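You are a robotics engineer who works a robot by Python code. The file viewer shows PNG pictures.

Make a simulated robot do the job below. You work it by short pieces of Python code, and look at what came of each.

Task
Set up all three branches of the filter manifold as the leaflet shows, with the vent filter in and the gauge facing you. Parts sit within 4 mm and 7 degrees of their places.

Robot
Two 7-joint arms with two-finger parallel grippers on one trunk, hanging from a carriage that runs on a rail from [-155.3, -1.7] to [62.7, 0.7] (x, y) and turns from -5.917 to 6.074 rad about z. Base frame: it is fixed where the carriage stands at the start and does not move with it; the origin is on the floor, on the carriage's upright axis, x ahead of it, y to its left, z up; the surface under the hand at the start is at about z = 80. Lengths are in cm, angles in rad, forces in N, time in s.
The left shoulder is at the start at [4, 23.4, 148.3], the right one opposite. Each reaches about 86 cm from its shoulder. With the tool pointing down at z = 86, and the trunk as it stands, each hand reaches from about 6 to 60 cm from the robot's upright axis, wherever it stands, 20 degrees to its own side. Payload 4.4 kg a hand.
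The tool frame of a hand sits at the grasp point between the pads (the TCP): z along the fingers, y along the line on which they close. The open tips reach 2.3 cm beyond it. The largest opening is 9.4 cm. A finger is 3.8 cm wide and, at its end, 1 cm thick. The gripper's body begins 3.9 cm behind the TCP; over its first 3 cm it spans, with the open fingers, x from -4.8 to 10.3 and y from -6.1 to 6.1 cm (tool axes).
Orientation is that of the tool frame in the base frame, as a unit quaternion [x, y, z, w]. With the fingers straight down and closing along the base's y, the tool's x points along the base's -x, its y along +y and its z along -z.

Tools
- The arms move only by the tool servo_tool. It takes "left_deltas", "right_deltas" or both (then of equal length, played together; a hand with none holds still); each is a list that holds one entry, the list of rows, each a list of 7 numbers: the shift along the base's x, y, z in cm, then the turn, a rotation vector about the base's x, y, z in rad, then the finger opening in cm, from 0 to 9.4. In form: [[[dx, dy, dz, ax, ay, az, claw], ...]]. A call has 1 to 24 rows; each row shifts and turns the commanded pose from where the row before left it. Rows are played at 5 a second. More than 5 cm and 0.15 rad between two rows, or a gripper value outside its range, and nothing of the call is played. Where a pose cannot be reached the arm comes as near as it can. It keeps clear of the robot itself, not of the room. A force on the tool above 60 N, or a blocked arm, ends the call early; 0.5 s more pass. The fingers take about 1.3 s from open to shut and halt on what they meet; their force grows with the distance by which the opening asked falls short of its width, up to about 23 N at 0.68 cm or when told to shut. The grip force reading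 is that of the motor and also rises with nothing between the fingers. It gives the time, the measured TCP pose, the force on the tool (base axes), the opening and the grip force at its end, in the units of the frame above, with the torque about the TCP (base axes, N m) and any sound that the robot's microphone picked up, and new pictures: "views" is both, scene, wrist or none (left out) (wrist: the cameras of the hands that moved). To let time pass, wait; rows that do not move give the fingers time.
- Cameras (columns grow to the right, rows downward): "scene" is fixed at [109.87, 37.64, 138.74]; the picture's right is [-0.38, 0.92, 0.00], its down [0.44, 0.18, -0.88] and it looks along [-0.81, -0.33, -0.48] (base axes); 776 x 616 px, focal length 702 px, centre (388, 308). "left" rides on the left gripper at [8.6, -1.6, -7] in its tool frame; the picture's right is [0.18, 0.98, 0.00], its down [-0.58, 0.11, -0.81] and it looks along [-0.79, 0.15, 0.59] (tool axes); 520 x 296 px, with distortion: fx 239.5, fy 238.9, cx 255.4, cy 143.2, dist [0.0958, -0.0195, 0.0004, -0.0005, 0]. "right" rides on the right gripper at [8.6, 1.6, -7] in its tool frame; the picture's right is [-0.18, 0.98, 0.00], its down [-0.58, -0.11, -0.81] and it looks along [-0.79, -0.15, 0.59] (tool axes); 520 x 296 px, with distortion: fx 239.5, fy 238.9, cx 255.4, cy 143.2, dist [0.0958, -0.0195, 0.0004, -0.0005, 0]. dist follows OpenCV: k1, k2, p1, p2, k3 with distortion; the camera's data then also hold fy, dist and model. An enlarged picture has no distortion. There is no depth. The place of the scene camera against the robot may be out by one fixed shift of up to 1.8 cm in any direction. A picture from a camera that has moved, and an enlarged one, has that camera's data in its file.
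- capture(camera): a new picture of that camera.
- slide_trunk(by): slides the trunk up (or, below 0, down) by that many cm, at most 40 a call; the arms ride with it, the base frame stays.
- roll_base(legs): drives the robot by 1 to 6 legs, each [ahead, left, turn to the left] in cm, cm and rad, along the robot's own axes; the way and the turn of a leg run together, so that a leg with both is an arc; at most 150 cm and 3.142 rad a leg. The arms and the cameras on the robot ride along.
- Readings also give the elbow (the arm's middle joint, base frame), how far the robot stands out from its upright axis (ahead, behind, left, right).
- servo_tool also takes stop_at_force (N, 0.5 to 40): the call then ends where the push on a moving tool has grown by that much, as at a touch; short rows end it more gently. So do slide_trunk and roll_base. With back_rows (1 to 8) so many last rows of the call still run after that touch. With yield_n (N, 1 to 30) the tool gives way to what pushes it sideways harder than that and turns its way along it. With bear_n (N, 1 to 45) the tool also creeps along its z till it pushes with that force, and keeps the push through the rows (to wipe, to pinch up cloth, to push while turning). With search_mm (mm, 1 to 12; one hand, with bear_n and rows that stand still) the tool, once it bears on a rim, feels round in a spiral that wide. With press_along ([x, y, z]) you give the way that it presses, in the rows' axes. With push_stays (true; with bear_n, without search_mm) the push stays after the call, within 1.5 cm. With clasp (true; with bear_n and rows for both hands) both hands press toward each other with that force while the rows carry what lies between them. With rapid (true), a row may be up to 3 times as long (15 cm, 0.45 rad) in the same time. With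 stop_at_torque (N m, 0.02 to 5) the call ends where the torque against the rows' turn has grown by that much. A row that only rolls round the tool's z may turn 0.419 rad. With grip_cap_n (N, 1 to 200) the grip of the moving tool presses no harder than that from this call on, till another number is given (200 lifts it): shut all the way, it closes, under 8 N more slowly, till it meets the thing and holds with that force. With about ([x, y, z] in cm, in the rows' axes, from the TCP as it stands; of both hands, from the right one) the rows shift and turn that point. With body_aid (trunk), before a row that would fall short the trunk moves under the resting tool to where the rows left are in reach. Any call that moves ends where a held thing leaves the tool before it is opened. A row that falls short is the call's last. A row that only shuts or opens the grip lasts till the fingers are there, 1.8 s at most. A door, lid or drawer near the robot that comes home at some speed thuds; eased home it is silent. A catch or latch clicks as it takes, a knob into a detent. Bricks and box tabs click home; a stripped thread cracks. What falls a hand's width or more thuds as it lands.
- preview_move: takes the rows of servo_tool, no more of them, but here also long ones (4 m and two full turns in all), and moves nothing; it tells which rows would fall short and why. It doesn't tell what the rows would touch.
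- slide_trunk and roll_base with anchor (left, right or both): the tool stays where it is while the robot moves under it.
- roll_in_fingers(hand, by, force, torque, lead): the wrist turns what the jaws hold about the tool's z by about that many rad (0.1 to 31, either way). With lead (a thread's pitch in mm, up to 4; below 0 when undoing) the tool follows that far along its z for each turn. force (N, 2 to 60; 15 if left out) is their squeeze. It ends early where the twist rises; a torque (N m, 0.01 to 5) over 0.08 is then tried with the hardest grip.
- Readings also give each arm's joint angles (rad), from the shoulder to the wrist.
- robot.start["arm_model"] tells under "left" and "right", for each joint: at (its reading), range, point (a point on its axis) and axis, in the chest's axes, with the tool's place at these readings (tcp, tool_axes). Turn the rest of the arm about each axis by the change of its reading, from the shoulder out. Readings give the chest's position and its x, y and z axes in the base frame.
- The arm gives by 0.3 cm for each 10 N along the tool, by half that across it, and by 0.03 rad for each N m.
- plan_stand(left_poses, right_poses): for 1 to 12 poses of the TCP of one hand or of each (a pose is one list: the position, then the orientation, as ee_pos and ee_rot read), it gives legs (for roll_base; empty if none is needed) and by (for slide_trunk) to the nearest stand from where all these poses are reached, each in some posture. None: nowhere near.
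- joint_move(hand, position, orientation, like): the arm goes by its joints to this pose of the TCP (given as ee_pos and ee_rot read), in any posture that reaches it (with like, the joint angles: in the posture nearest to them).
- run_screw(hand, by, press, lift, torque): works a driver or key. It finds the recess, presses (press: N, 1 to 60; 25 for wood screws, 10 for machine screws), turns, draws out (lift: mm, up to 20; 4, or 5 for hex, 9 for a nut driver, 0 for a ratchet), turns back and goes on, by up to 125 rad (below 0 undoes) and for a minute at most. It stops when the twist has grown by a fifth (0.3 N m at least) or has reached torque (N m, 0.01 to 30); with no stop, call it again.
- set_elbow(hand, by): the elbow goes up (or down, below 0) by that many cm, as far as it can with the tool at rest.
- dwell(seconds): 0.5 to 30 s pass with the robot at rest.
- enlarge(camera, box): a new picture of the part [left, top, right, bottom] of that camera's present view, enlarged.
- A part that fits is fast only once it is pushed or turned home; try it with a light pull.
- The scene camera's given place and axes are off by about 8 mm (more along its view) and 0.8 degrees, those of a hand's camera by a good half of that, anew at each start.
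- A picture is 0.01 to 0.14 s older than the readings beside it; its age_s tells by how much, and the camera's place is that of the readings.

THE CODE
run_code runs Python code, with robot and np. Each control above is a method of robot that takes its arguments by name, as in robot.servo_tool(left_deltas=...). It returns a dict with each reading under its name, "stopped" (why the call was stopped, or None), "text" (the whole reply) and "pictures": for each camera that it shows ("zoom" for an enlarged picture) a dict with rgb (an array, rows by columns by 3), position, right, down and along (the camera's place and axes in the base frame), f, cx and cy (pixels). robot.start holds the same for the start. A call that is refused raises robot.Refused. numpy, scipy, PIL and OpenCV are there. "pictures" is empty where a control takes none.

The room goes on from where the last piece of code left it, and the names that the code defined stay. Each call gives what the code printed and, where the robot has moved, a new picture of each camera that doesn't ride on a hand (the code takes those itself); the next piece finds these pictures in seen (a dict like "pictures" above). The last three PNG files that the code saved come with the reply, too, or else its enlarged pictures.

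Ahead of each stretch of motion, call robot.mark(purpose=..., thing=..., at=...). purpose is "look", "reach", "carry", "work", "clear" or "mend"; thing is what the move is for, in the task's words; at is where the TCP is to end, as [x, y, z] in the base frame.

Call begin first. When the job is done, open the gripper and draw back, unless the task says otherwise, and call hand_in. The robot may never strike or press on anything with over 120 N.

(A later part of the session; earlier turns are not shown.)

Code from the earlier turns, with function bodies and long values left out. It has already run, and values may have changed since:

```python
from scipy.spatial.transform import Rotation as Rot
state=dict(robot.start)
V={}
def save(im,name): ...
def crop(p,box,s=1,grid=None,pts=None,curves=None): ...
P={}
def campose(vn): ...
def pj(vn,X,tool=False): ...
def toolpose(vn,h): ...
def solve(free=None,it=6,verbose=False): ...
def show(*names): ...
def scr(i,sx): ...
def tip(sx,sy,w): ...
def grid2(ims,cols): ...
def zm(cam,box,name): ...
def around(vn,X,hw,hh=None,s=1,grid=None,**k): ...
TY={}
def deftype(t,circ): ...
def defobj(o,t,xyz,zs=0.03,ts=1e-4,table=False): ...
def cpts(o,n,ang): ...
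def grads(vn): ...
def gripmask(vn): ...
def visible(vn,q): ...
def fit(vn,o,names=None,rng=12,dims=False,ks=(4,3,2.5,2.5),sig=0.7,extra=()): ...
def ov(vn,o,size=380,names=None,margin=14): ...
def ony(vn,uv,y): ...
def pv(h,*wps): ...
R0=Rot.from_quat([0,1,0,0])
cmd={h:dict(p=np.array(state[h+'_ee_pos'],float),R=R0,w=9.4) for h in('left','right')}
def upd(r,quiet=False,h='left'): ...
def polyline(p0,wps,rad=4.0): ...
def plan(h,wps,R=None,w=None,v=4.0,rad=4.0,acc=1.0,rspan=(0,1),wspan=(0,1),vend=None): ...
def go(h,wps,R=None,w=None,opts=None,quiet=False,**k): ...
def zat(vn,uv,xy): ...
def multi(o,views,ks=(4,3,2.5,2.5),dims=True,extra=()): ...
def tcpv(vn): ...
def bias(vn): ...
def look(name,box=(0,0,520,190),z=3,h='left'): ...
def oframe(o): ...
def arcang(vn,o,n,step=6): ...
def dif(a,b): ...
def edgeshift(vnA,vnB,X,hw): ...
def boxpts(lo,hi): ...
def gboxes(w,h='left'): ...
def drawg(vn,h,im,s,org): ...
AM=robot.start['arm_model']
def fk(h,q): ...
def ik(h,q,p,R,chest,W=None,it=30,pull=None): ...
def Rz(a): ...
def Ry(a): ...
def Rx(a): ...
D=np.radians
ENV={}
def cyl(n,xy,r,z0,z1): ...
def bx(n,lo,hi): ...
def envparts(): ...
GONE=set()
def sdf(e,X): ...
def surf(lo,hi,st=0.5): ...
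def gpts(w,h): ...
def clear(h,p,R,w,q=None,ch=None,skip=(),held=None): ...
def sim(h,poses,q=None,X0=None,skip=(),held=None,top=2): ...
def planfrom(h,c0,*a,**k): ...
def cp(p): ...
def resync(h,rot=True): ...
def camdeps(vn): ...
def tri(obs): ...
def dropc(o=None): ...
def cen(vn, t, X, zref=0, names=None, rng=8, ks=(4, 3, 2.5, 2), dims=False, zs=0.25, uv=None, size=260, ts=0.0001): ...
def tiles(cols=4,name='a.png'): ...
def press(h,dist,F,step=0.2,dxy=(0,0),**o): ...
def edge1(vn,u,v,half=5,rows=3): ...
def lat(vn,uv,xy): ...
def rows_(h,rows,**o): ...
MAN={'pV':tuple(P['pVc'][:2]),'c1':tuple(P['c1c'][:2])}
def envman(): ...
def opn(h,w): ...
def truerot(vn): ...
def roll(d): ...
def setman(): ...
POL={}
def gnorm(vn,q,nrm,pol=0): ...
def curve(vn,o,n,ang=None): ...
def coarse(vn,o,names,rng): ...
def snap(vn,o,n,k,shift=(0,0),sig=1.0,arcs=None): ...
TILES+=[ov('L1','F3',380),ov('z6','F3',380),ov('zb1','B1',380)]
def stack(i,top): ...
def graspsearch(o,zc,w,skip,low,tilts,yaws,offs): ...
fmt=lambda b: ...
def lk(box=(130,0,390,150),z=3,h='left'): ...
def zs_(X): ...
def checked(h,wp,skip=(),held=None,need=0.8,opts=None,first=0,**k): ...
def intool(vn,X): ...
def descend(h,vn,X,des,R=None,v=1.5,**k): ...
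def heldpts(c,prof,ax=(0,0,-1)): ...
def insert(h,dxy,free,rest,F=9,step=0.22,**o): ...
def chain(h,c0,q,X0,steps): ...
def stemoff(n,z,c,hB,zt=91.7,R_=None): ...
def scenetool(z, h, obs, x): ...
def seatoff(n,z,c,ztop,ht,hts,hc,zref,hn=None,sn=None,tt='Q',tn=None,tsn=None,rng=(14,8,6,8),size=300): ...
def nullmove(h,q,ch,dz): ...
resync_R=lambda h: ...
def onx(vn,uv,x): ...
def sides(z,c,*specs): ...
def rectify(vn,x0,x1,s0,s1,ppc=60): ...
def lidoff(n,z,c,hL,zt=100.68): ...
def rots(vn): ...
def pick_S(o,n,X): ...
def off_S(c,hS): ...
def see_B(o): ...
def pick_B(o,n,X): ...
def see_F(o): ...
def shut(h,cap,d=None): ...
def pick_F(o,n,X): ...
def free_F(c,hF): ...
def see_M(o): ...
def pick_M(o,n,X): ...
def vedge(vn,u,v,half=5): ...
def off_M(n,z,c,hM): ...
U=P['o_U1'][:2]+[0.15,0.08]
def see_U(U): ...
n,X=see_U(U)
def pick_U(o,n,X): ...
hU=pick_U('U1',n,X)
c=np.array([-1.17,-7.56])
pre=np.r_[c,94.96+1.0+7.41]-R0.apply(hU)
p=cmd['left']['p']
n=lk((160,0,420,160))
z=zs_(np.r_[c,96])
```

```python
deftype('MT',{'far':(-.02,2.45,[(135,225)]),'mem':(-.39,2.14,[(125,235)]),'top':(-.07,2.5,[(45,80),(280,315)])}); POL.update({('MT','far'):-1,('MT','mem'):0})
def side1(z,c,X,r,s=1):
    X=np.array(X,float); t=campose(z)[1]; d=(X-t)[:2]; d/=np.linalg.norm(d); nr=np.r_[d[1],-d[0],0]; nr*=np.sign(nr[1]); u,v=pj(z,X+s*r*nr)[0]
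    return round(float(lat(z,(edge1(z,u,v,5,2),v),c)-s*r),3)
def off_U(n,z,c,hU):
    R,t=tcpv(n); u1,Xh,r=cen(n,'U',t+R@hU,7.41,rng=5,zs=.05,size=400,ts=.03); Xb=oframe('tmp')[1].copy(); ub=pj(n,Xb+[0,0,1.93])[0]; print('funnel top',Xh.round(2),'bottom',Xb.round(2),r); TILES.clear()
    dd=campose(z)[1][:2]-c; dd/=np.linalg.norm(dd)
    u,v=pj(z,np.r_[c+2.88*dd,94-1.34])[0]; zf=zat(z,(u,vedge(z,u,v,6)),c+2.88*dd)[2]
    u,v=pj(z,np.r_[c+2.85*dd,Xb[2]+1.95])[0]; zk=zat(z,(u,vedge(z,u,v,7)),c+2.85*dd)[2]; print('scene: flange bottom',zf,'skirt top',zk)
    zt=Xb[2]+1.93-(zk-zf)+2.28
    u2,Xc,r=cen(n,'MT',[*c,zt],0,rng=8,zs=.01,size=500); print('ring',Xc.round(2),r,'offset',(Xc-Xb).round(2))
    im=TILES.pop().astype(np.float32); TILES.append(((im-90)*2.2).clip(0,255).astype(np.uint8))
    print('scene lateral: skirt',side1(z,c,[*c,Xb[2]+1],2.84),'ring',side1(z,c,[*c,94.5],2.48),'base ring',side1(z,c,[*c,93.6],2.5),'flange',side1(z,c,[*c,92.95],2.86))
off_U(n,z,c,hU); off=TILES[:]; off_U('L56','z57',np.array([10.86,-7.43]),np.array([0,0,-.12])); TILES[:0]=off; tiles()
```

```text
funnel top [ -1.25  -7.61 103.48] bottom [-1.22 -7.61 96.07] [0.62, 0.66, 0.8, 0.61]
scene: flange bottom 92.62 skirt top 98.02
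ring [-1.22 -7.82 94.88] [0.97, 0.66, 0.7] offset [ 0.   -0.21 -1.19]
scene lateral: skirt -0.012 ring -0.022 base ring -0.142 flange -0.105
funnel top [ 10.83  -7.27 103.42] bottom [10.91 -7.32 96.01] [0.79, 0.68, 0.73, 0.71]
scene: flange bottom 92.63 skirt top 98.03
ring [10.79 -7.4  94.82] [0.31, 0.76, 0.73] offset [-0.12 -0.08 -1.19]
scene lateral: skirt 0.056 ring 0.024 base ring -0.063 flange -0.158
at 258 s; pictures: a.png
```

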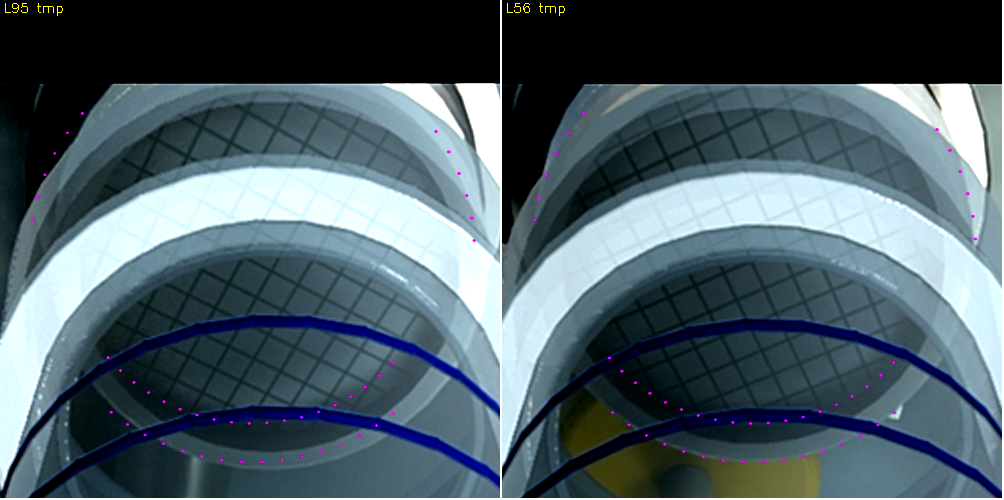

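```python
TY['MT']['far']=[(122,238)]
for vn,X0_,Xb in((n,[-1.22,-7.66,94.88],[-1.22,-7.61]),('L56',[10.79,-7.4,94.82],[10.91,-7.32])):
    u2,Xc,r=cen(vn,'MT',X0_,0,names=['far'],rng=6,zs=.01,size=500); print(Xc.round(2),r,(Xc[:2]-Xb).round(2))
    im=TILES.pop().astype(np.float32); TILES.append(((im-90)*2.2).clip(0,255).astype(np.uint8)[250:])
TILES.append(crop(V[z],[440,280,510,440],3,25)); tiles()
```

```text
[-1.13 -7.6  94.88] [0.4] [0.09 0.01]
[10.8  -7.41 94.82] [0.29] [-0.11 -0.09]
at 258 s; pictures: a.png
```

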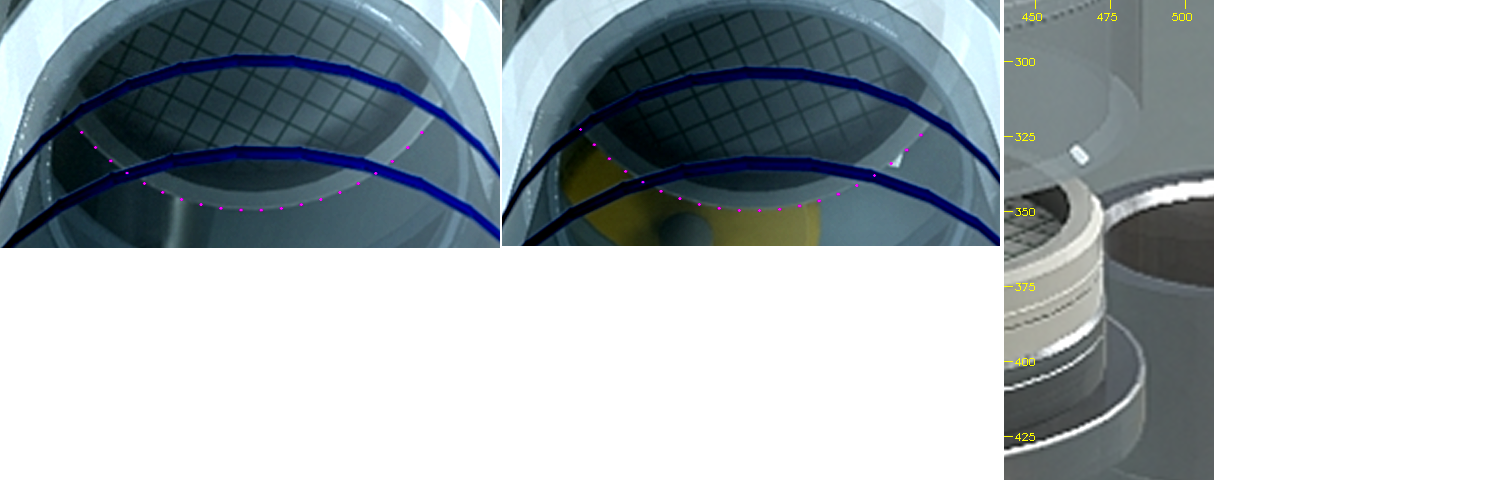

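```python
robot.mark(purpose='work',thing='funnel for branch 2',at=[c[0],c[1],100.5])
insert('left',(0.07,0.0),0.7,2.7,F=7,step=0.15)
z=zs_(np.r_[c,96]); save(crop(V[z],[280,200,520,480],1.5,25),'a.png')
```

```text
t 262.9 stop stopped in row 20 (left hand): the force on the tool changed by as much as was asked; the commanded pose now lies on the row's line, as far along as the tool got pos [-1.08, -7.52, 100.55] dcmd [-0.05  0.04  0.79] drot [-0.002 -0.    -0.   ] F [-0.3, -0.8, -0.3] w 5.69 g 12.5 elb [0.13, 25.41, 114.85] q [-0.456, 0.127, -1.632, 1.826, -0.466, -1.71, 1.557] chest [12.91, 0.12, 148.42]
  >> left joints allow a turn about the tool's z of: [2.618, -2.094]
  >> heard: snap
  >> stopped in row 20 (left hand): the force on the tool changed by as much as was asked; the commanded pose now lies on the row's line, as far along as the tool got
went down 2.46 T [-0.04, 0.02, -0.02]
at 263 s; pictures: scene, a.png
```

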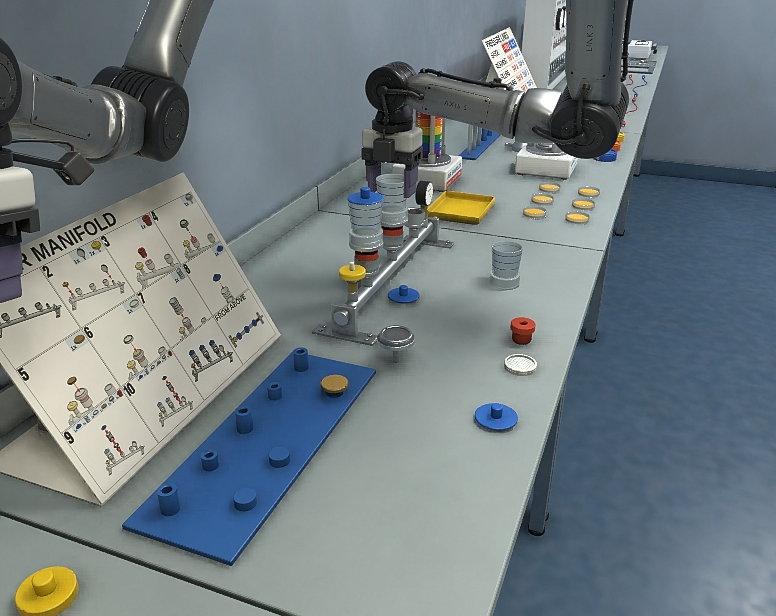

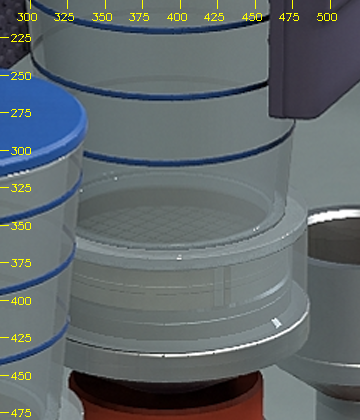

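```python
stack(2,100.7); p=cmd['left']['p']; L=P['o_L1'][:2]+[0.1,0.08]
robot.mark(purpose='clear',thing='funnel for branch 2',at=(p+[0,0,5]).round(1).tolist())
opn('left',7.4)
robot.mark(purpose='reach',thing='lid for branch 2',at=[L[0],L[1],83.3])
checked('left',[p+[0,0,5.5],(p[0]+4,6,105),(L[0],L[1],96),(L[0],L[1],89)],w=3.8,wspan=(.3,1),v=4.0,acc=.7,vend=.6,rad=(2,7,4),need=.45)
def see_L(L,h='left'):
    n=lk((170,0,350,110),h=h); u,X,r=cen(n,'L',[*L,82.3],2.3,rng=16,zs=.1,size=330); print(X.round(2),r,intool(n,X).round(2),bias(n).round(2)); return n,X
n,X=see_L(L); tiles()
```

```text
t 263.7 stop None pos [-1.08, -7.51, 100.54] dcmd [ 0.    0.01 -0.01] drot [ 0. -0. -0.] F [-0.5, 0.2, -0.9] w 7.38 g 0.1 elb [0.13, 25.41, 114.85] q [-0.456, 0.127, -1.63, 1.824, -0.466, -1.71, 1.557] chest [12.91, 0.13, 148.42]
  >> left joints allow a turn about the tool's z of: [2.618, -2.094]
plan 21 rows lim 0.15 6 err 0.0 [(0.68, 'stk2b', 'tip-1'), (4.47, 'L1k', 'tip-1'), (5.67, 'stk1b', 'tip-1')]
t 268.2 stop None pos [33.57, 21.69, 88.77] dcmd [ 0.25 -0.04 -0.23] drot [-0.002 -0.    -0.002] F [0.2, 0.2, 1.1] w 3.78 g 0.0 elb [18.0, 47.18, 119.12] q [0.012, 0.747, -1.089, 1.878, 0.358, -1.213, 1.061] chest [12.92, 0.13, 148.42]
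  >> left joints allow a turn about the tool's z of: [5.061, -3.142]
[33.12 21.69 82.3 ] [0.25, 0.34, 0.64] [ 0.35 -0.02  6.59] [ 0.15  0.   -0.11]
at 268 s; pictures: scene, a.png
```

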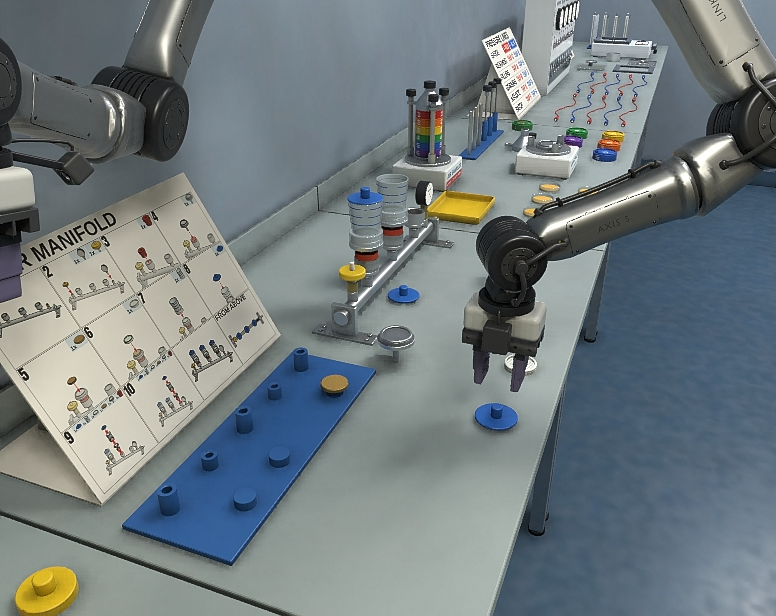

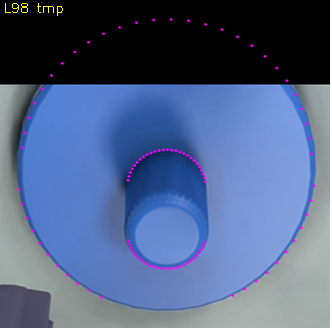

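```python
descend('left',n,X,[0,0,1.08],v=1.0); shut('left',15); GONE.add('L1'); envparts()
n=lk((170,20,350,160)); R,t=tcpv(n); u,X,r=cen(n,'L',t+R@[0,0,1.08],2.3,rng=8,zs=.1,size=330,ts=.02); hL=intool(n,X); print(r,hL.round(2),oframe('tmp')[0][:,2].round(3)); TILES.clear()
assert 1.3<state['left_width']<1.7
pre=np.r_[c,100.68+1.1+2.3]-R0.apply(hL); p=cmd['left']['p']
robot.mark(purpose='carry',thing='lid for branch 2',at=(pre-[0,0,1.5]).round(1).tolist())
checked('left',[(p[0],p[1],94),(pre[0]+4,4,105.5),(pre[0],pre[1],107),pre],held=heldpts(hL,[(-2.3,2.6),(-1.7,2.95)]),skip=('table',),v=4.0,acc=.8,vend=.5,rad=(6,7,1.5),need=.9)
n=lk((170,0,350,150)); z=zs_(np.r_[c,101.5]); lidoff(n,z,c,hL); tiles()
```

```text
descend by [-0.35 -0.04 -5.51]
t 270.4 stop None pos [32.94, 21.56, 83.49] dcmd [-0.03 -0.13  0.  ] drot [-0.002  0.002 -0.002] F [0.9, -0.2, 0.4] w 3.78 g 0.1 elb [18.08, 44.69, 117.42] q [0.003, 0.668, -1.101, 1.679, 0.33, -1.087, 1.025] chest [12.92, 0.12, 148.42]
  >> left joints allow a turn about the tool's z of: [5.061, -3.142]
t 272.0 stop None pos [32.95, 21.56, 83.48] dcmd [-0.02 -0.13 -0.01] drot [-0.002  0.002 -0.002] F [0.3, 0.4, 0.1] w 1.51 g 13.2 elb [18.18, 44.66, 117.31] q [0.005, 0.668, -1.101, 1.679, 0.33, -1.087, 1.023] chest [12.91, 0.13, 148.42]
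  >> left joints allow a turn about the tool's z of: [5.061, -3.142]
[0.65, 0.6, 0.72, 0.31] [-0.   -0.06  1.13] [ 0.004 -0.012  1.   ]
plan 21 rows lim 0.15 6 err 0.0 [(1.08, 'stk2b', 'held'), (6.02, 'stk1b', 'held'), (7.71, 'stk1k', 'held')]
t 276.7 stop None pos [-1.1, -7.51, 105.28] dcmd [ 0.07 -0.01  0.07] drot [-0.002 -0.    -0.002] F [-0.8, -1.0, -0.6] w 1.51 g 13.5 elb [-5.54, 24.57, 117.86] q [-0.632, 0.119, -1.527, 1.941, -0.637, -1.745, 1.377] chest [12.91, 0.13, 148.47]
  >> left joints allow a turn about the tool's z of: [3.142, -1.92]
hand only [-0.17 -0.01 -1.64] | both [-0.25 -0.02 -1.54] [array([-3.5,  0.8]), array([2.4, 0.3])] [array([-2.9,  0.7]), array([2.1, 0.3])] seat [ -1.18  -7.49 100.71] held [-0.1  -0.01  1.16] [0.53] [0.54, 0.71] [0.43, 0.6] [0.63, 0.6]
scene lid, rim [(-0.086, 2.943), (0.004, 2.861)]
at 277 s; pictures: scene, a.png
```

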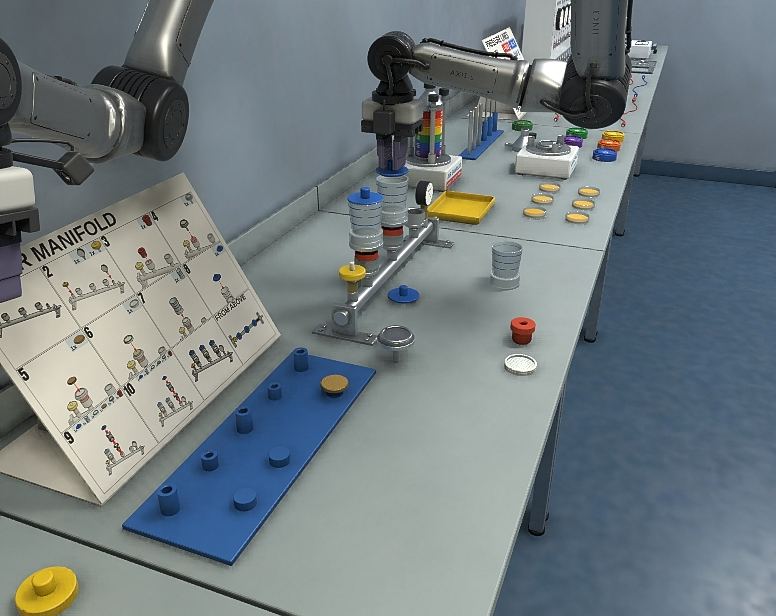

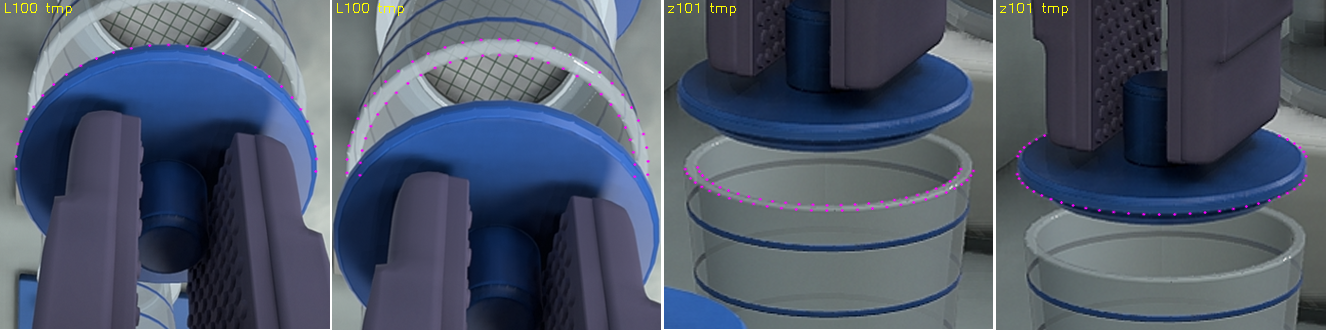

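```python
insert('left',(-0.22,-0.01),0.75,1.3,F=6,step=0.12)
z=zs_(np.r_[c,101.5]); save(crop(V[z],[270,230,510,410],2,25),'a.png'); print(sides(z,c,([*c,100.9],2.95),([*c,100.0],2.85)))
```

```text
t 279.3 stop stopped in row 11 (left hand): the force on the tool changed by as much as was asked; the commanded pose now lies on the row's line, as far along as the tool got pos [-1.33, -7.56, 103.67] dcmd [ 0.06 -0.05  0.51] drot [-0.002 -0.    -0.002] F [-0.8, -0.3, -0.1] w 1.51 g 13.7 elb [-5.39, 24.94, 117.89] q [-0.628, 0.124, -1.513, 1.906, -0.625, -1.705, 1.391] chest [12.92, 0.12, 148.46]
  >> left joints allow a turn about the tool's z of: [3.142, -1.92]
  >> stopped in row 11 (left hand): the force on the tool changed by as much as was asked; the commanded pose now lies on the row's line, as far along as the tool got
went down 1.61 T [-0.02, -0.02, -0.01]
[(0.024, 2.933), (-0.016, 2.828)]
at 279 s; pictures: scene, a.png
```

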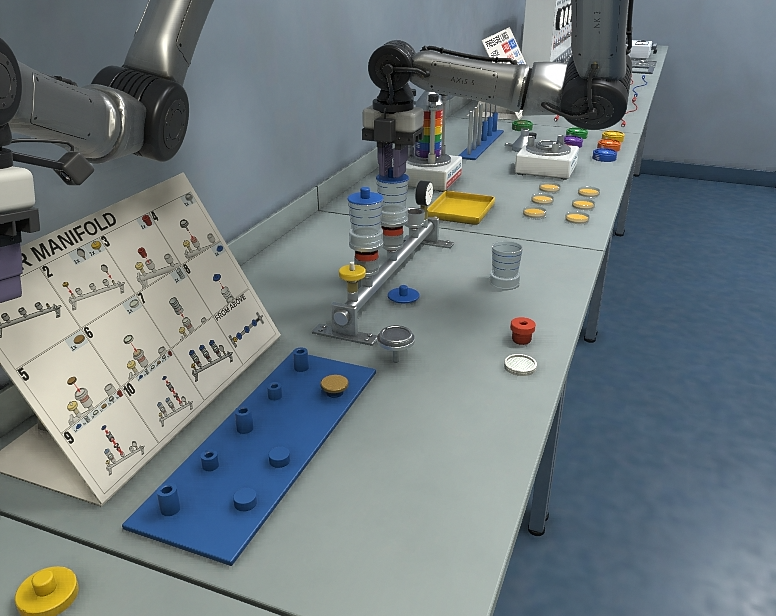

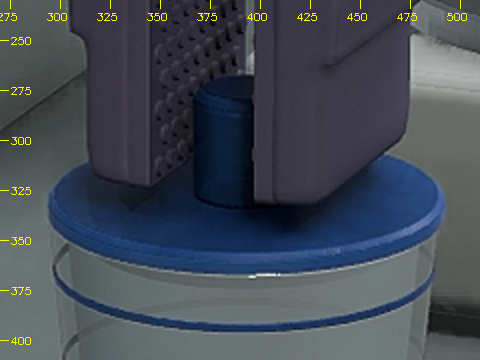

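```python
stack(2,101.1); cyl('stk2k',MAN['c2'],.8,101,102.7); p=cmd['left']['p']
P['o_L2'][:2]=[3.85,-3.33]; P['o_B3'][:2]+=[0.25,0.15]; envparts()
c=np.array([-13.14,-7.70]); S=P['S2c'][:2]; B=P['o_B3'][:2]; F=P['F3c'][:2]; M=P['o_M1'][:2]; U=P['U3c'][:2]; L=P['o_L2'][:2]
print([fmt(b) for b in graspsearch('L2',81.7,3.0,('L2','L2k'),80.95,range(-30,1,3),[-100,-95,-90,-85,-80],[-1.2,-.9,-.6,-.3,0,.3,.6,.9])])
for X0 in(-6,):
    d=X0-12.9; c0,q=chain('left',dict(cmd['left'],w=3.2),np.array(state['left_joint angles']),12.9,[('out',[p+[0,0,4],(p[0]+4,5,106),(S[0]-d,S[1],97)],dict(w=6.5))]); c0['p']=c0['p']+[d,0,0]
    via=(c[0]+2,5,100); st=[]
    for lab,xy,zg,zp in(('S2',S,84.7,93),('B3',B,84.4,93.1),('F3',F,84.6,96.3),('M1',M,82.6,96.6),('U3',U,87.3,100.6)):
        st+=[(lab,([] if lab=='S2' else [(*c,zp0+5),(via[0],via[1],zp0+4)])+[(*xy,95),(*xy,zg)],dict(skip=(lab,'table','rack'),v=5)),('  place',[(*xy,97),(via[0],via[1],zp+5),(*c,zp+5),(*c,zp)],dict(skip=(lab,'table','rack'),v=5))]; zp0=zp
    c0,q=chain('left',c0,q,X0,st)
    R2=Rz(D(-90))*Ry(D(-18))*R0; g=np.r_[L,81.7]-R2.apply([0,0,1.95]); pp=np.r_[c,102.1]-R2.apply([0,0,1.95])
    chain('left',c0,q,X0,[('L2',[(*c,106),(c[0]+3,4,105),g-R2.apply([0,0,16]),g],dict(R=R2,w=3,rspan=(.1,.6),skip=('L2','L2k','table','U3'))),('place',[g-R2.apply([0,0,22]),pp+[0,5,4],pp+[0,0,3],pp],dict(skip=('L2','L2k','table','U3')))])
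```

```text
[(-100, -18, 0.3, 2.02, (0.9, 'stk2b', 'box')), (-95, -24, 0.6, 2.05, (0.97, 'pipe', 'tip1')), (-90, -24, 0.6, 2.05, (1.17, 'pipe', 'tip1')), (-85, -24, 0.6, 2.05, (1.01, 'pipe', 'tip-1')), (-80, -24, 0.6, 2.05, (0.8, 'c2', 'bar'))]
   out 16 [-0.16  0.78 -0.94  2.2   0.28 -1.45  1.09] 0.0 0.14 4 [(0.99, 'stk2b', 'tip-1'), (2.02, 'stk2k', 'tip-1')]
   S2 7 [-0.15  0.65 -0.99  1.78  0.23 -1.15  1.01] 0.0 0.33 4 [(4.21, 'M1', 'tip1'), (7.86, 'U3', 'cam')]
     place 16 [-0.46  0.1  -1.37  1.69 -0.43 -1.5   1.38] 0.0 0.27 4 [(1.16, 'c3', 'tip-1'), (2.09, 'Gs', 'tip-1')]
   B3 17 [ 0.12  0.16 -0.94  1.38  0.2  -1.33  0.89] 0.0 0.34 6 [(1.43, 'c3', 'tip-1'), (1.93, 'Gs', 'tip-1')]
     place 17 [-0.45  0.1  -1.37  1.7  -0.42 -1.51  1.39] 0.0 0.28 6 [(1.18, 'c3', 'tip-1'), (2.03, 'Gs', 'tip-1')]
   F3 19 [ 0.41 -0.08 -0.87  0.88  0.28 -1.21  0.75] 0.0 0.31 6 [(1.51, 'c3', 'tip-1'), (1.51, 'stk1b', 'bar')]
     place 20 [-0.45  0.11 -1.42  1.79 -0.42 -1.61  1.39] 0.0 0.22 6 [(2.03, 'stk1b', 'fin-1'), (2.51, 'k1', 'fin-1')]
   M1 17 [ 0.01  0.6  -0.97  1.58  0.38 -1.11  0.88] 0.0 0.26 4 [(2.64, 'Gs', 'tip-1'), (4.26, 'stk2b', 'box')]
     place 18 [-0.43  0.12 -1.43  1.8  -0.41 -1.62  1.4 ] 0.0 0.21 4 [(2.64, 'Gs', 'tip-1'), (3.95, 'c3', 'tip-1')]
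   U3 12 [-0.37  0.59 -1.31  1.87 -0.23 -1.23  1.43] 0.0 0.27 6 [(2.64, 'Gs', 'tip-1'), (4.28, 'stk2b', 'box')]
     place 13 [-0.46  0.11 -1.46  1.91 -0.45 -1.73  1.37] 0.0 0.14 6 [(4.3, 'Gs', 'tip-1'), (5.76, 'stk2b', 'box')]
   L2 26 [ 0.24  0.31 -1.75  1.57  0.16 -0.92  0.12] 0.0 0.15 6 [(1.16, 'stk2b', 'box'), (1.48, 'c2', 'bar')]
   place 16 [ 0.01  0.19 -1.93  2.11 -0.16 -1.63  0.31] 0.0 0.12 4 [(1.16, 'stk2b', 'box'), (1.68, 'c2', 'bar')]
at 279 s; pictures: none, as the robot has not moved
```

```python
p=cmd['left']['p'].copy()
c0=dict(p=p,R=R0,w=3.2); q=np.array(state['left_joint angles'])
hS=np.array([0,0,1.42])
c0,q=chain('left',c0,q,12.92,[('reach',[p+[0,0,4],(p[0]+4,5,106),(S[0],S[1],96),(S[0],S[1],90.6)],dict(w=6.5,wspan=(.15,1),skip=('stk2k',))),
 ('down',[(S[0],S[1],84.7)],dict(skip=('S2',))),('up',[(S[0],S[1],96)],dict(w=3.4,skip=('S2',)))])
c0['p']=c0['p']+[-19,0,0]
pre=np.r_[c,90.52+1.5+3.24]-R0.apply(hS)
c0,q=chain('left',c0,q,-6.08,[('carry',[(c[0]+1,3,101),pre+[0,0,3],pre],dict(skip=('S2',),held=heldpts(hS,[(0,1.7),(-3.24,1.2)]))),('ins',[pre-[0,0,3.6]],dict(skip=('S2','c3','c3n')))])
print(AM['left']['range'])
print(ENV['Gs'],ENV['U3'],ENV['rack'],ENV['stk2b'],ENV['stk2k'])
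```

```text
reach 14 [-0.41  0.81 -1.24  2.04 -0.18 -1.17  1.41] 0.0 0.21 4 [(0.95, 'stk2b', 'tip-1'), (5.2, 'S2', 'tip-1')]
   down 5 [-0.37  0.73 -1.24  1.83 -0.17 -1.03  1.41] 0.0 0.49 4 [(2.4, 'table', 'tip-1'), (4.21, 'M1', 'tip1')]
   up 7 [-0.45  0.88 -1.24  2.23 -0.19 -1.29  1.41] 0.0 0.29 4 [(2.99, 'table', 'tip-1'), (4.27, 'M1', 'tip1')]
   carry 12 [-0.46  0.11 -1.41  1.81 -0.43 -1.61  1.37] 0.0 0.27 4 [(1.5, 'c3', 'held'), (1.7, 'Gs', 'tip-1')]
   ins 4 [-0.44  0.11 -1.39  1.7  -0.41 -1.51  1.4 ] 0.0 0.41 6 [(1.63, 'Gs', 'fin-1'), (4.2, 'pG', 'tip-1')]
[[-1.15192, 2.96706], [-0.40143, 2.56563], [-2.56563, 2.56563], [0.03491, 2.51327], [-2.86234, 2.86234], [-2.00713, 2.00713], [-3.00197, 3.00197]]
('b', array([-21.629,  -8.857,  89.8  ]), array([-16.629,  -6.657,  94.9  ])) ('c', array([-9.44691685, 12.28117993]), 2.95, 80, np.float64(87.44622936943085)) ('b', array([ 28.7, -12.3,  80. ]), array([68.8,  2.2, 80.8])) ('c', array([-1.146, -7.591]), 2.95, 91.8, 101.1) ('c', array([-1.146, -7.591]), 0.8, 101, 102.7)
at 279 s; pictures: none, as the robot has not moved
```

```python
X0=12.92
p=cmd['left']['p'].copy()
robot.mark(purpose='clear',thing='lid of branch 2',at=(p+[0,0,4]).round(1).tolist())
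opn('left',3.2)
robot.mark(purpose='reach',thing='stopper for branch 3',at=[float(round(S[0],1)),float(round(S[1],1)),84.7])
r=checked('left',[p+[0,0,4.5],(p[0]+4,5,106),(S[0],S[1],96),(S[0],S[1],90.6)],w=6.5,wspan=(.15,1),skip=('stk2k',),vend=.6)
TILES.clear()
n=lk((180,0,340,100)); u,X,r=cen(n,'S',[*S,83.3],3.24,rng=20,zs=.08); print(X.round(2),r,intool(n,X).round(2)); tiles()
```

```text
t 280.0 stop None pos [-1.33, -7.55, 103.66] dcmd [ 0.    0.01 -0.01] drot [-0.002 -0.    -0.002] F [0.6, 0.3, 0.0] w 3.22 g 0.0 elb [-5.39, 24.94, 117.89] q [-0.628, 0.124, -1.513, 1.904, -0.625, -1.705, 1.391] chest [12.91, 0.13, 148.47]
  >> left joints allow a turn about the tool's z of: [3.142, -1.92]
plan 16 rows lim 0.2 4 err 0.0 [(0.91, 'stk2b', 'tip-1'), (5.2, 'S2', 'tip-1'), (6.57, 'stk1b', 'tip-1')]
t 283.5 stop None pos [10.77, 20.23, 90.51] dcmd [ 0.02  0.07 -0.09] drot [-0.008 -0.    -0.002] F [-0.2, 0.4, -0.3] w 6.49 g 0.0 elb [5.19, 48.15, 122.61] q [-0.45, 0.803, -1.182, 2.039, -0.169, -1.154, 1.358] chest [12.91, 0.13, 148.47]
  >> left joints allow a turn about the tool's z of: [5.411, -3.142]
[10.76 20.06 83.4 ] [0.27, 0.32, 0.33, 0.6] [ 0.   -0.03  7.35]
at 284 s; pictures: scene, a.png
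```

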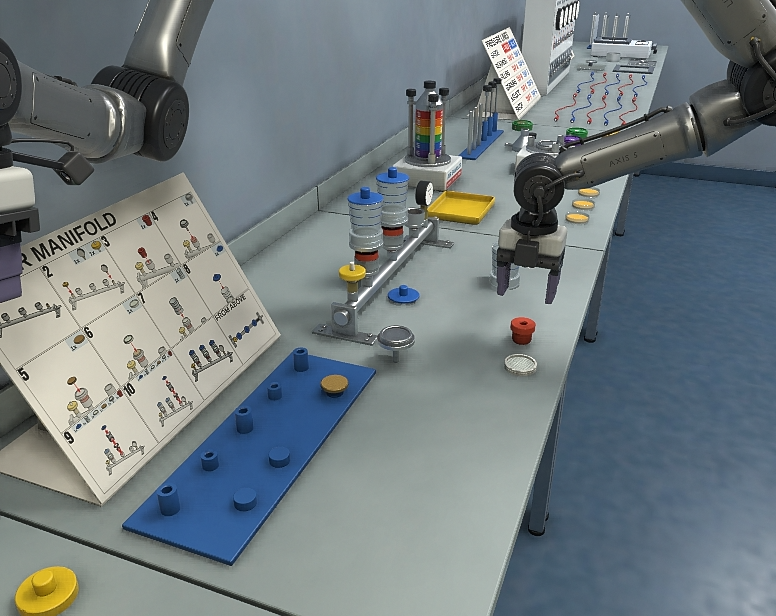

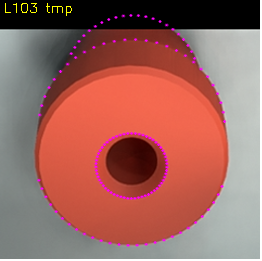

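```python
hS=pick_S('S2',n,X)
```

```text
descend by [-0.01 -0.08 -5.93]
t 285.6 stop None pos [10.76, 20.09, 84.83] dcmd [0.01 0.   0.16] drot [-0.008 -0.002 -0.002] F [0.4, 0.3, -0.4] w 6.49 g 0.1 elb [5.4, 46.01, 120.37] q [-0.403, 0.721, -1.189, 1.822, -0.159, -1.023, 1.354] chest [12.91, 0.12, 148.49]
  >> left joints allow a turn about the tool's z of: [5.411, -3.142]
t 287.0 stop None pos [10.78, 20.08, 84.82] dcmd [ 0.03 -0.01  0.15] drot [-0.     0.004 -0.002] F [0.1, 0.4, 1.0] w 3.84 g 17.7 elb [5.59, 45.77, 120.46] q [-0.401, 0.719, -1.187, 1.822, -0.155, -1.031, 1.351] chest [12.91, 0.13, 148.49]
  >> left joints allow a turn about the tool's z of: [5.411, -3.142]
held [ 0.09 -0.    1.53] [0.4, 0.46, 0.37, 0.62]
at 287 s; pictures: scene, 663_zoom.png, 664_zoom.png
```

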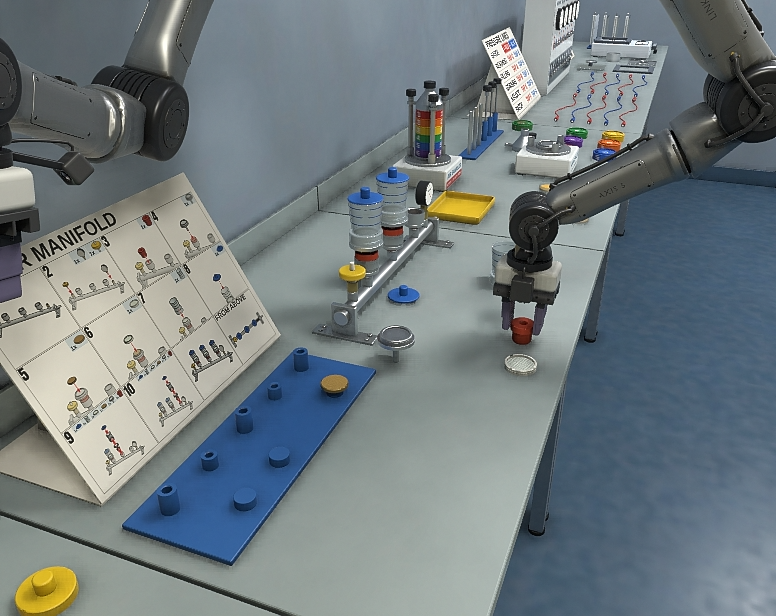

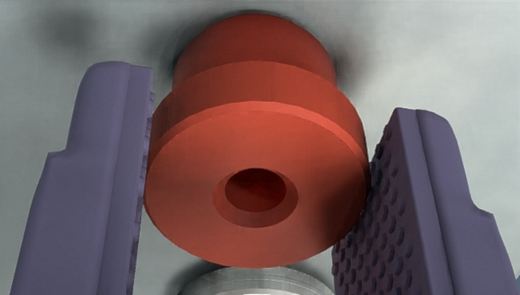

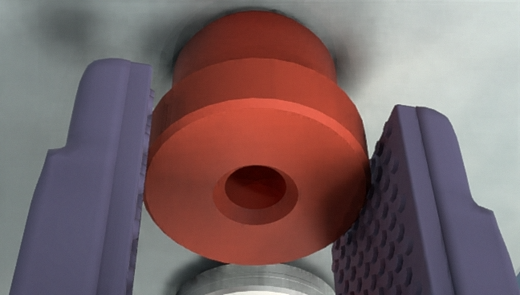

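```python
qR=np.array(state['right_joint angles']); pR=np.array(state['right_ee_pos']); RR=Rot.from_quat(state['right_ee_rot'])
ok=True
for d in (0,-5,-10,-15,-19):
    o=clear('right',pR+[d,0,0],RR,3.2,qR,np.array([12.92+d,0,148.3]))[:2]; print(d,o); ok&=o[0][0]>2.5
print(ENV['leaf'])
assert ok
pre=np.r_[c,90.52+1.5+3.24]-R0.apply(hS)
robot.mark(purpose='carry',thing='stopper into the cup of branch 3',at=(pre-[0,0,3.6]).round(1).tolist())
p=cmd['left']['p'].copy()
go('left',[p+[0,0,4],(p[0]-1.5,p[1]-2.5,97)],v=3.5,acc=.8,vend=1.0)
roll(-19); X0=state['chest position'][0]
```

```text
0 [(3.9, 'leaf', 'elbow'), (7.2, 'wall', 'elbow')]
-5 [(3.9, 'leaf', 'elbow'), (7.2, 'wall', 'elbow')]
-10 [(3.9, 'leaf', 'elbow'), (7.2, 'wall', 'elbow')]
-15 [(3.9, 'leaf', 'elbow'), (7.2, 'wall', 'elbow')]
-19 [(4.31, 'leaf', 'elbow'), (7.2, 'wall', 'elbow')]
('l',)
t 289.0 stop None pos [9.17, 17.63, 97.07] dcmd [-0.08  0.04  0.07] drot [ 0.002  0.004 -0.002] F [0.1, 0.3, 0.3] w 3.8 g 17.8 elb [3.59, 48.27, 123.36] q [-0.503, 0.799, -1.223, 2.238, -0.246, -1.356, 1.365] chest [12.92, 0.13, 148.5]
  >> left joints allow a turn about the tool's z of: [5.411, -2.618]
rolled None [-6.22, -0.3, 0.011] [-6.06, -0.09, 148.57] [-9.85, 17.52, 97.11] [0.002, 1.0, 0.0, -0.002] [54.21, -16.83, 113.06]
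at 291 s; pictures: scene
```

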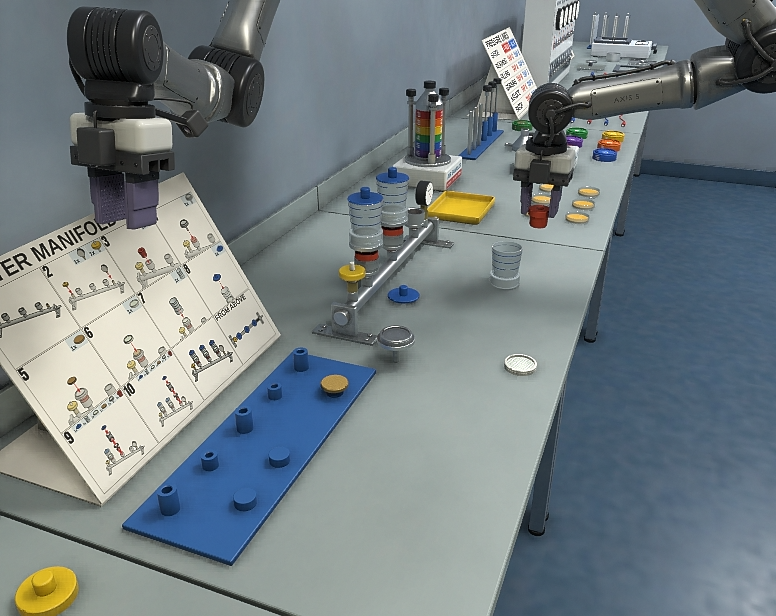

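```python
r=checked('left',[(c[0]+1,3,100.5),pre+[0,0,2.6],pre],R=R0,rspan=(0,.6),held=heldpts(hS,[(0,1.9),(-3.24,1.3)]),vend=.5,rad=3)
TILES.clear(); off_S(c,hS)
```

```text
plan 13 rows lim 0.27 4 err 0.0 [(1.5, 'c3', 'held'), (1.65, 'Gs', 'held'), (4.15, 'stk2b', 'box')]
t 293.6 stop None pos [-13.0, -7.76, 96.8] dcmd [ 0.05 -0.06  0.01] drot [ 0.     0.004 -0.004] F [-0.3, 0.4, -0.8] w 3.8 g 18.0 elb [-19.74, 24.55, 115.1] q [-0.492, 0.105, -1.365, 1.805, -0.457, -1.593, 1.321] chest [-6.1, -0.1, 148.53]
  >> left joints allow a turn about the tool's z of: [3.491, -2.094]
hand only [-0.03  0.05 -4.79] | both [ 0.01  0.02 -4.78] [array([ 2.3, -0.3]), array([-1.1, -0.2])] [array([ 0.5, -0. ]), array([-0.2, -0. ])] cup [-13.15  -7.74  90.52] [0.42, 0.51, 0.52, 0.74] [0.35, 0.63] [0.29, 0.27] [0.99, 0.64]
at 294 s; pictures: scene, a.png
```

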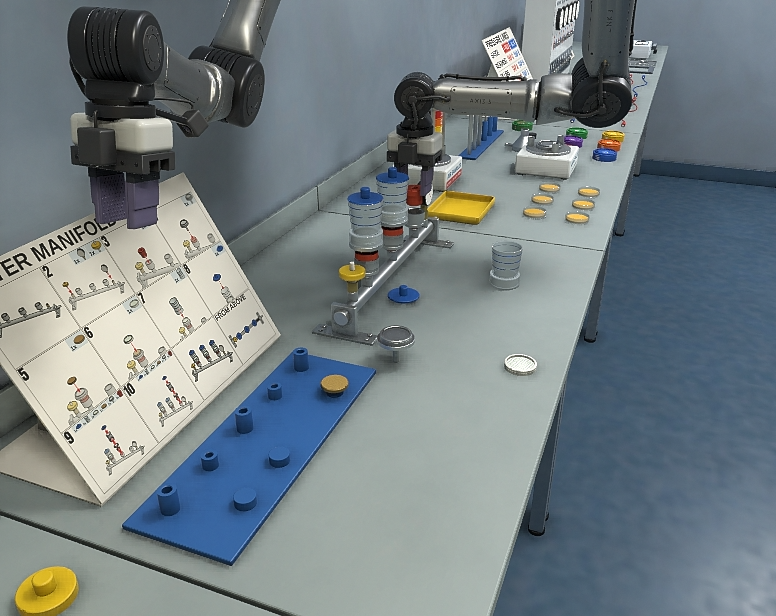

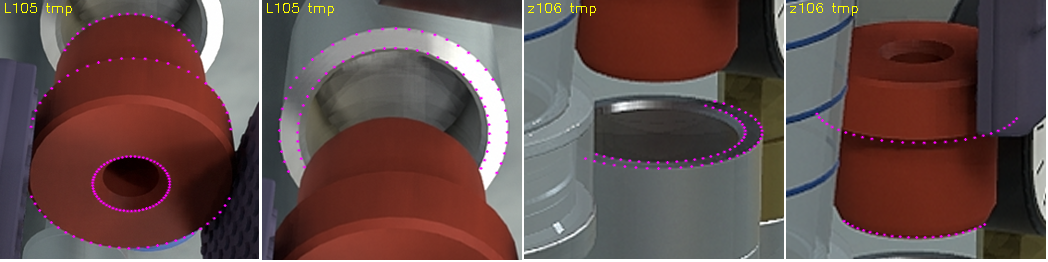

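```python
robot.mark(purpose='work',thing='press stopper into the cup of branch 3',at=(pre-[0,0,3.6]).round(1).tolist())
r=insert('left',[-0.02,0.04],1.1,3.2,F=10)
z=zs_(np.r_[c,91]); n=lk((170,0,350,160))
```

```text
t 297.8 stop stopped in row 18 (left hand): the force on the tool changed by as much as was asked; the commanded pose now lies on the row's line, as far along as the tool got pos [-13.12, -7.7, 93.06] dcmd [-0.05 -0.04  0.57] drot [-0.002  0.004 -0.004] F [-2.4, -0.4, 0.0] w 3.8 g 17.4 elb [-18.57, 23.9, 114.54] q [-0.464, 0.101, -1.347, 1.691, -0.428, -1.492, 1.349] chest [-6.29, -0.13, 148.51]
  >> left joints allow a turn about the tool's z of: [3.491, -2.094]
  >> heard: snap
  >> stopped in row 18 (left hand): the force on the tool changed by as much as was asked; the commanded pose now lies on the row's line, as far along as the tool got
went down 3.74 T [-0.04, 0.03, 0.01]
at 298 s; pictures: scene, 677_zoom.png, 678_zoom.png, 679_zoom.png
```

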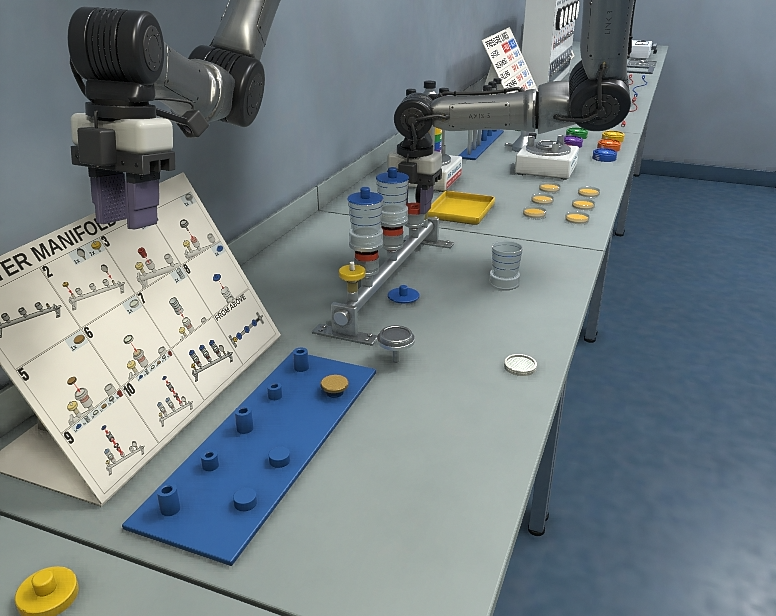

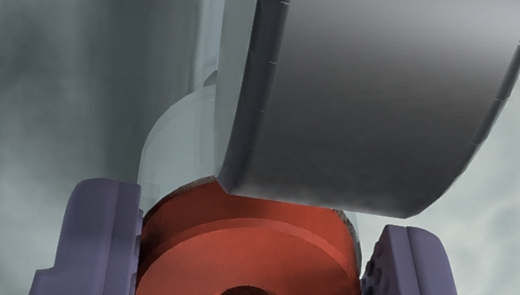

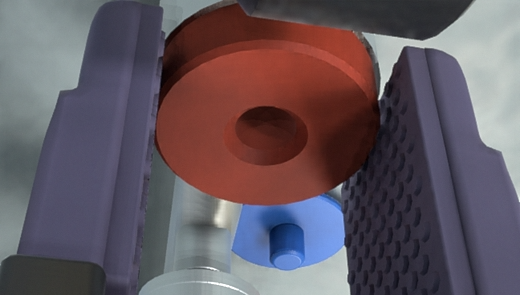

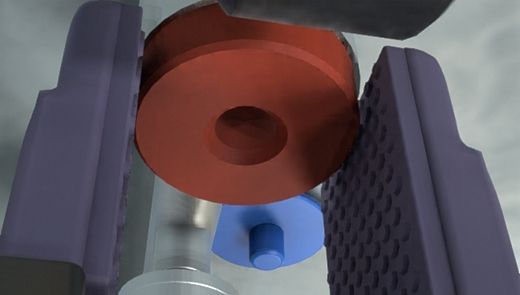

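```python
p=cmd['left']['p'].copy()
robot.mark(purpose='clear',thing='stopper of branch 3',at=(p+[0,0,5]).round(1).tolist())
opn('left',5.2); stack(3,91.7)
robot.mark(purpose='reach',thing='steel base for branch 3',at=[float(round(B[0],1)),float(round(B[1],1)),84.4])
r=checked('left',[p+[0,0,5],(c[0]+2,5,99),(B[0]-8,5.5,97),(B[0],B[1],95),(B[0],B[1],91.2)],w=9.0,wspan=(.3,1),skip=('stk3','c3'),vend=.5,v=4.5)
TILES.clear(); n,X=see_B('B3')
```

```text
t 298.6 stop None pos [-12.94, -7.82, 93.07] dcmd [ 0.18 -0.12  0.01] drot [-0.002  0.004 -0.004] F [-0.1, -0.2, 0.5] w 5.22 g 0.1 elb [-18.59, 24.23, 114.69] q [-0.464, 0.101, -1.346, 1.693, -0.426, -1.492, 1.347] chest [-6.26, -0.12, 148.52]
  >> left joints allow a turn about the tool's z of: [3.491, -2.094]
plan 19 rows lim 0.3 6 err 0.0 [(1.85, 'Gs', 'tip-1'), (3.88, 'stk2b', 'fin-1'), (3.91, 'stk1b', 'bar')]
t 302.9 stop None pos [24.5, 3.38, 91.3] dcmd [0.11 0.01 0.1 ] drot [-0.002  0.    -0.004] F [-0.3, 0.3, 0.6] w 9.0 g 0.1 elb [3.74, 27.98, 111.78] q [0.106, 0.188, -0.904, 1.614, 0.201, -1.532, 0.885] chest [-6.26, -0.13, 148.52]
  >> left joints allow a turn about the tool's z of: [5.061, -1.745]
[24.55  3.55 85.18] [0.55, 0.57, 0.55, 0.89] [-0.14  0.15  6.19] [0.01 0.03 0.17]
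at 303 s; pictures: scene, a.png
```

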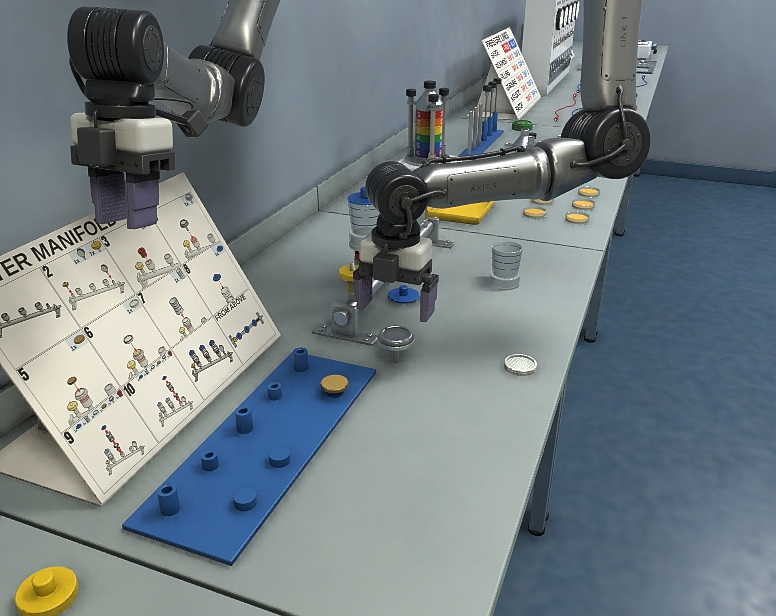

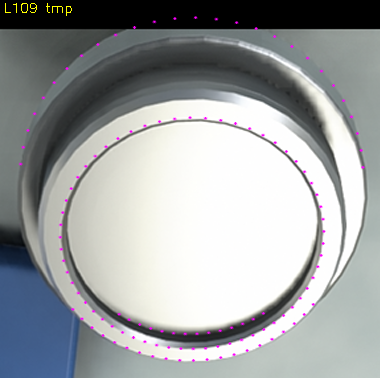

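```python
o=clear('left',np.array([24.6,3.53,84.3]),R0,9.0,skip=('B3',))[:3]; print(o); assert o[0][0]>0.8
TILES.clear(); hB=pick_B('B3',n,X)
```

```text
[(1.72, 'ft1', 'tip-1'), (2.0, 'table', 'tip-1'), (2.52, 'rack', 'tip-1')]
descend by [ 0.15  0.14 -7.01]
t 305.3 stop None pos [24.64, 3.55, 84.37] dcmd [0.09 0.04 0.18] drot [-0.002  0.    -0.006] F [0.1, -0.3, 0.3] w 9.0 g 0.0 elb [4.14, 26.47, 111.6] q [0.119, 0.14, -0.908, 1.346, 0.185, -1.312, 0.845] chest [-6.27, -0.12, 148.52]
  >> left joints allow a turn about the tool's z of: [4.887, -1.745]
[0.5, 0.96, 0.64, 0.8] [ 0.09 -0.13 -0.95]
t 308.2 stop None pos [24.63, 3.47, 84.26] dcmd [0.08 0.08 0.07] drot [-0.002  0.    -0.004] F [0.0, -0.6, 0.7] w 5.73 g 6.6 elb [4.14, 26.47, 111.6] q [0.117, 0.138, -0.909, 1.347, 0.183, -1.314, 0.846] chest [-6.26, -0.12, 148.52]
  >> left joints allow a turn about the tool's z of: [4.887, -1.745]
[0.39, 0.73, 0.83, 0.65] [ 0.08 -0.01 -0.92] [-0.011  0.003 -1.   ]
at 308 s; pictures: scene, a.png
```

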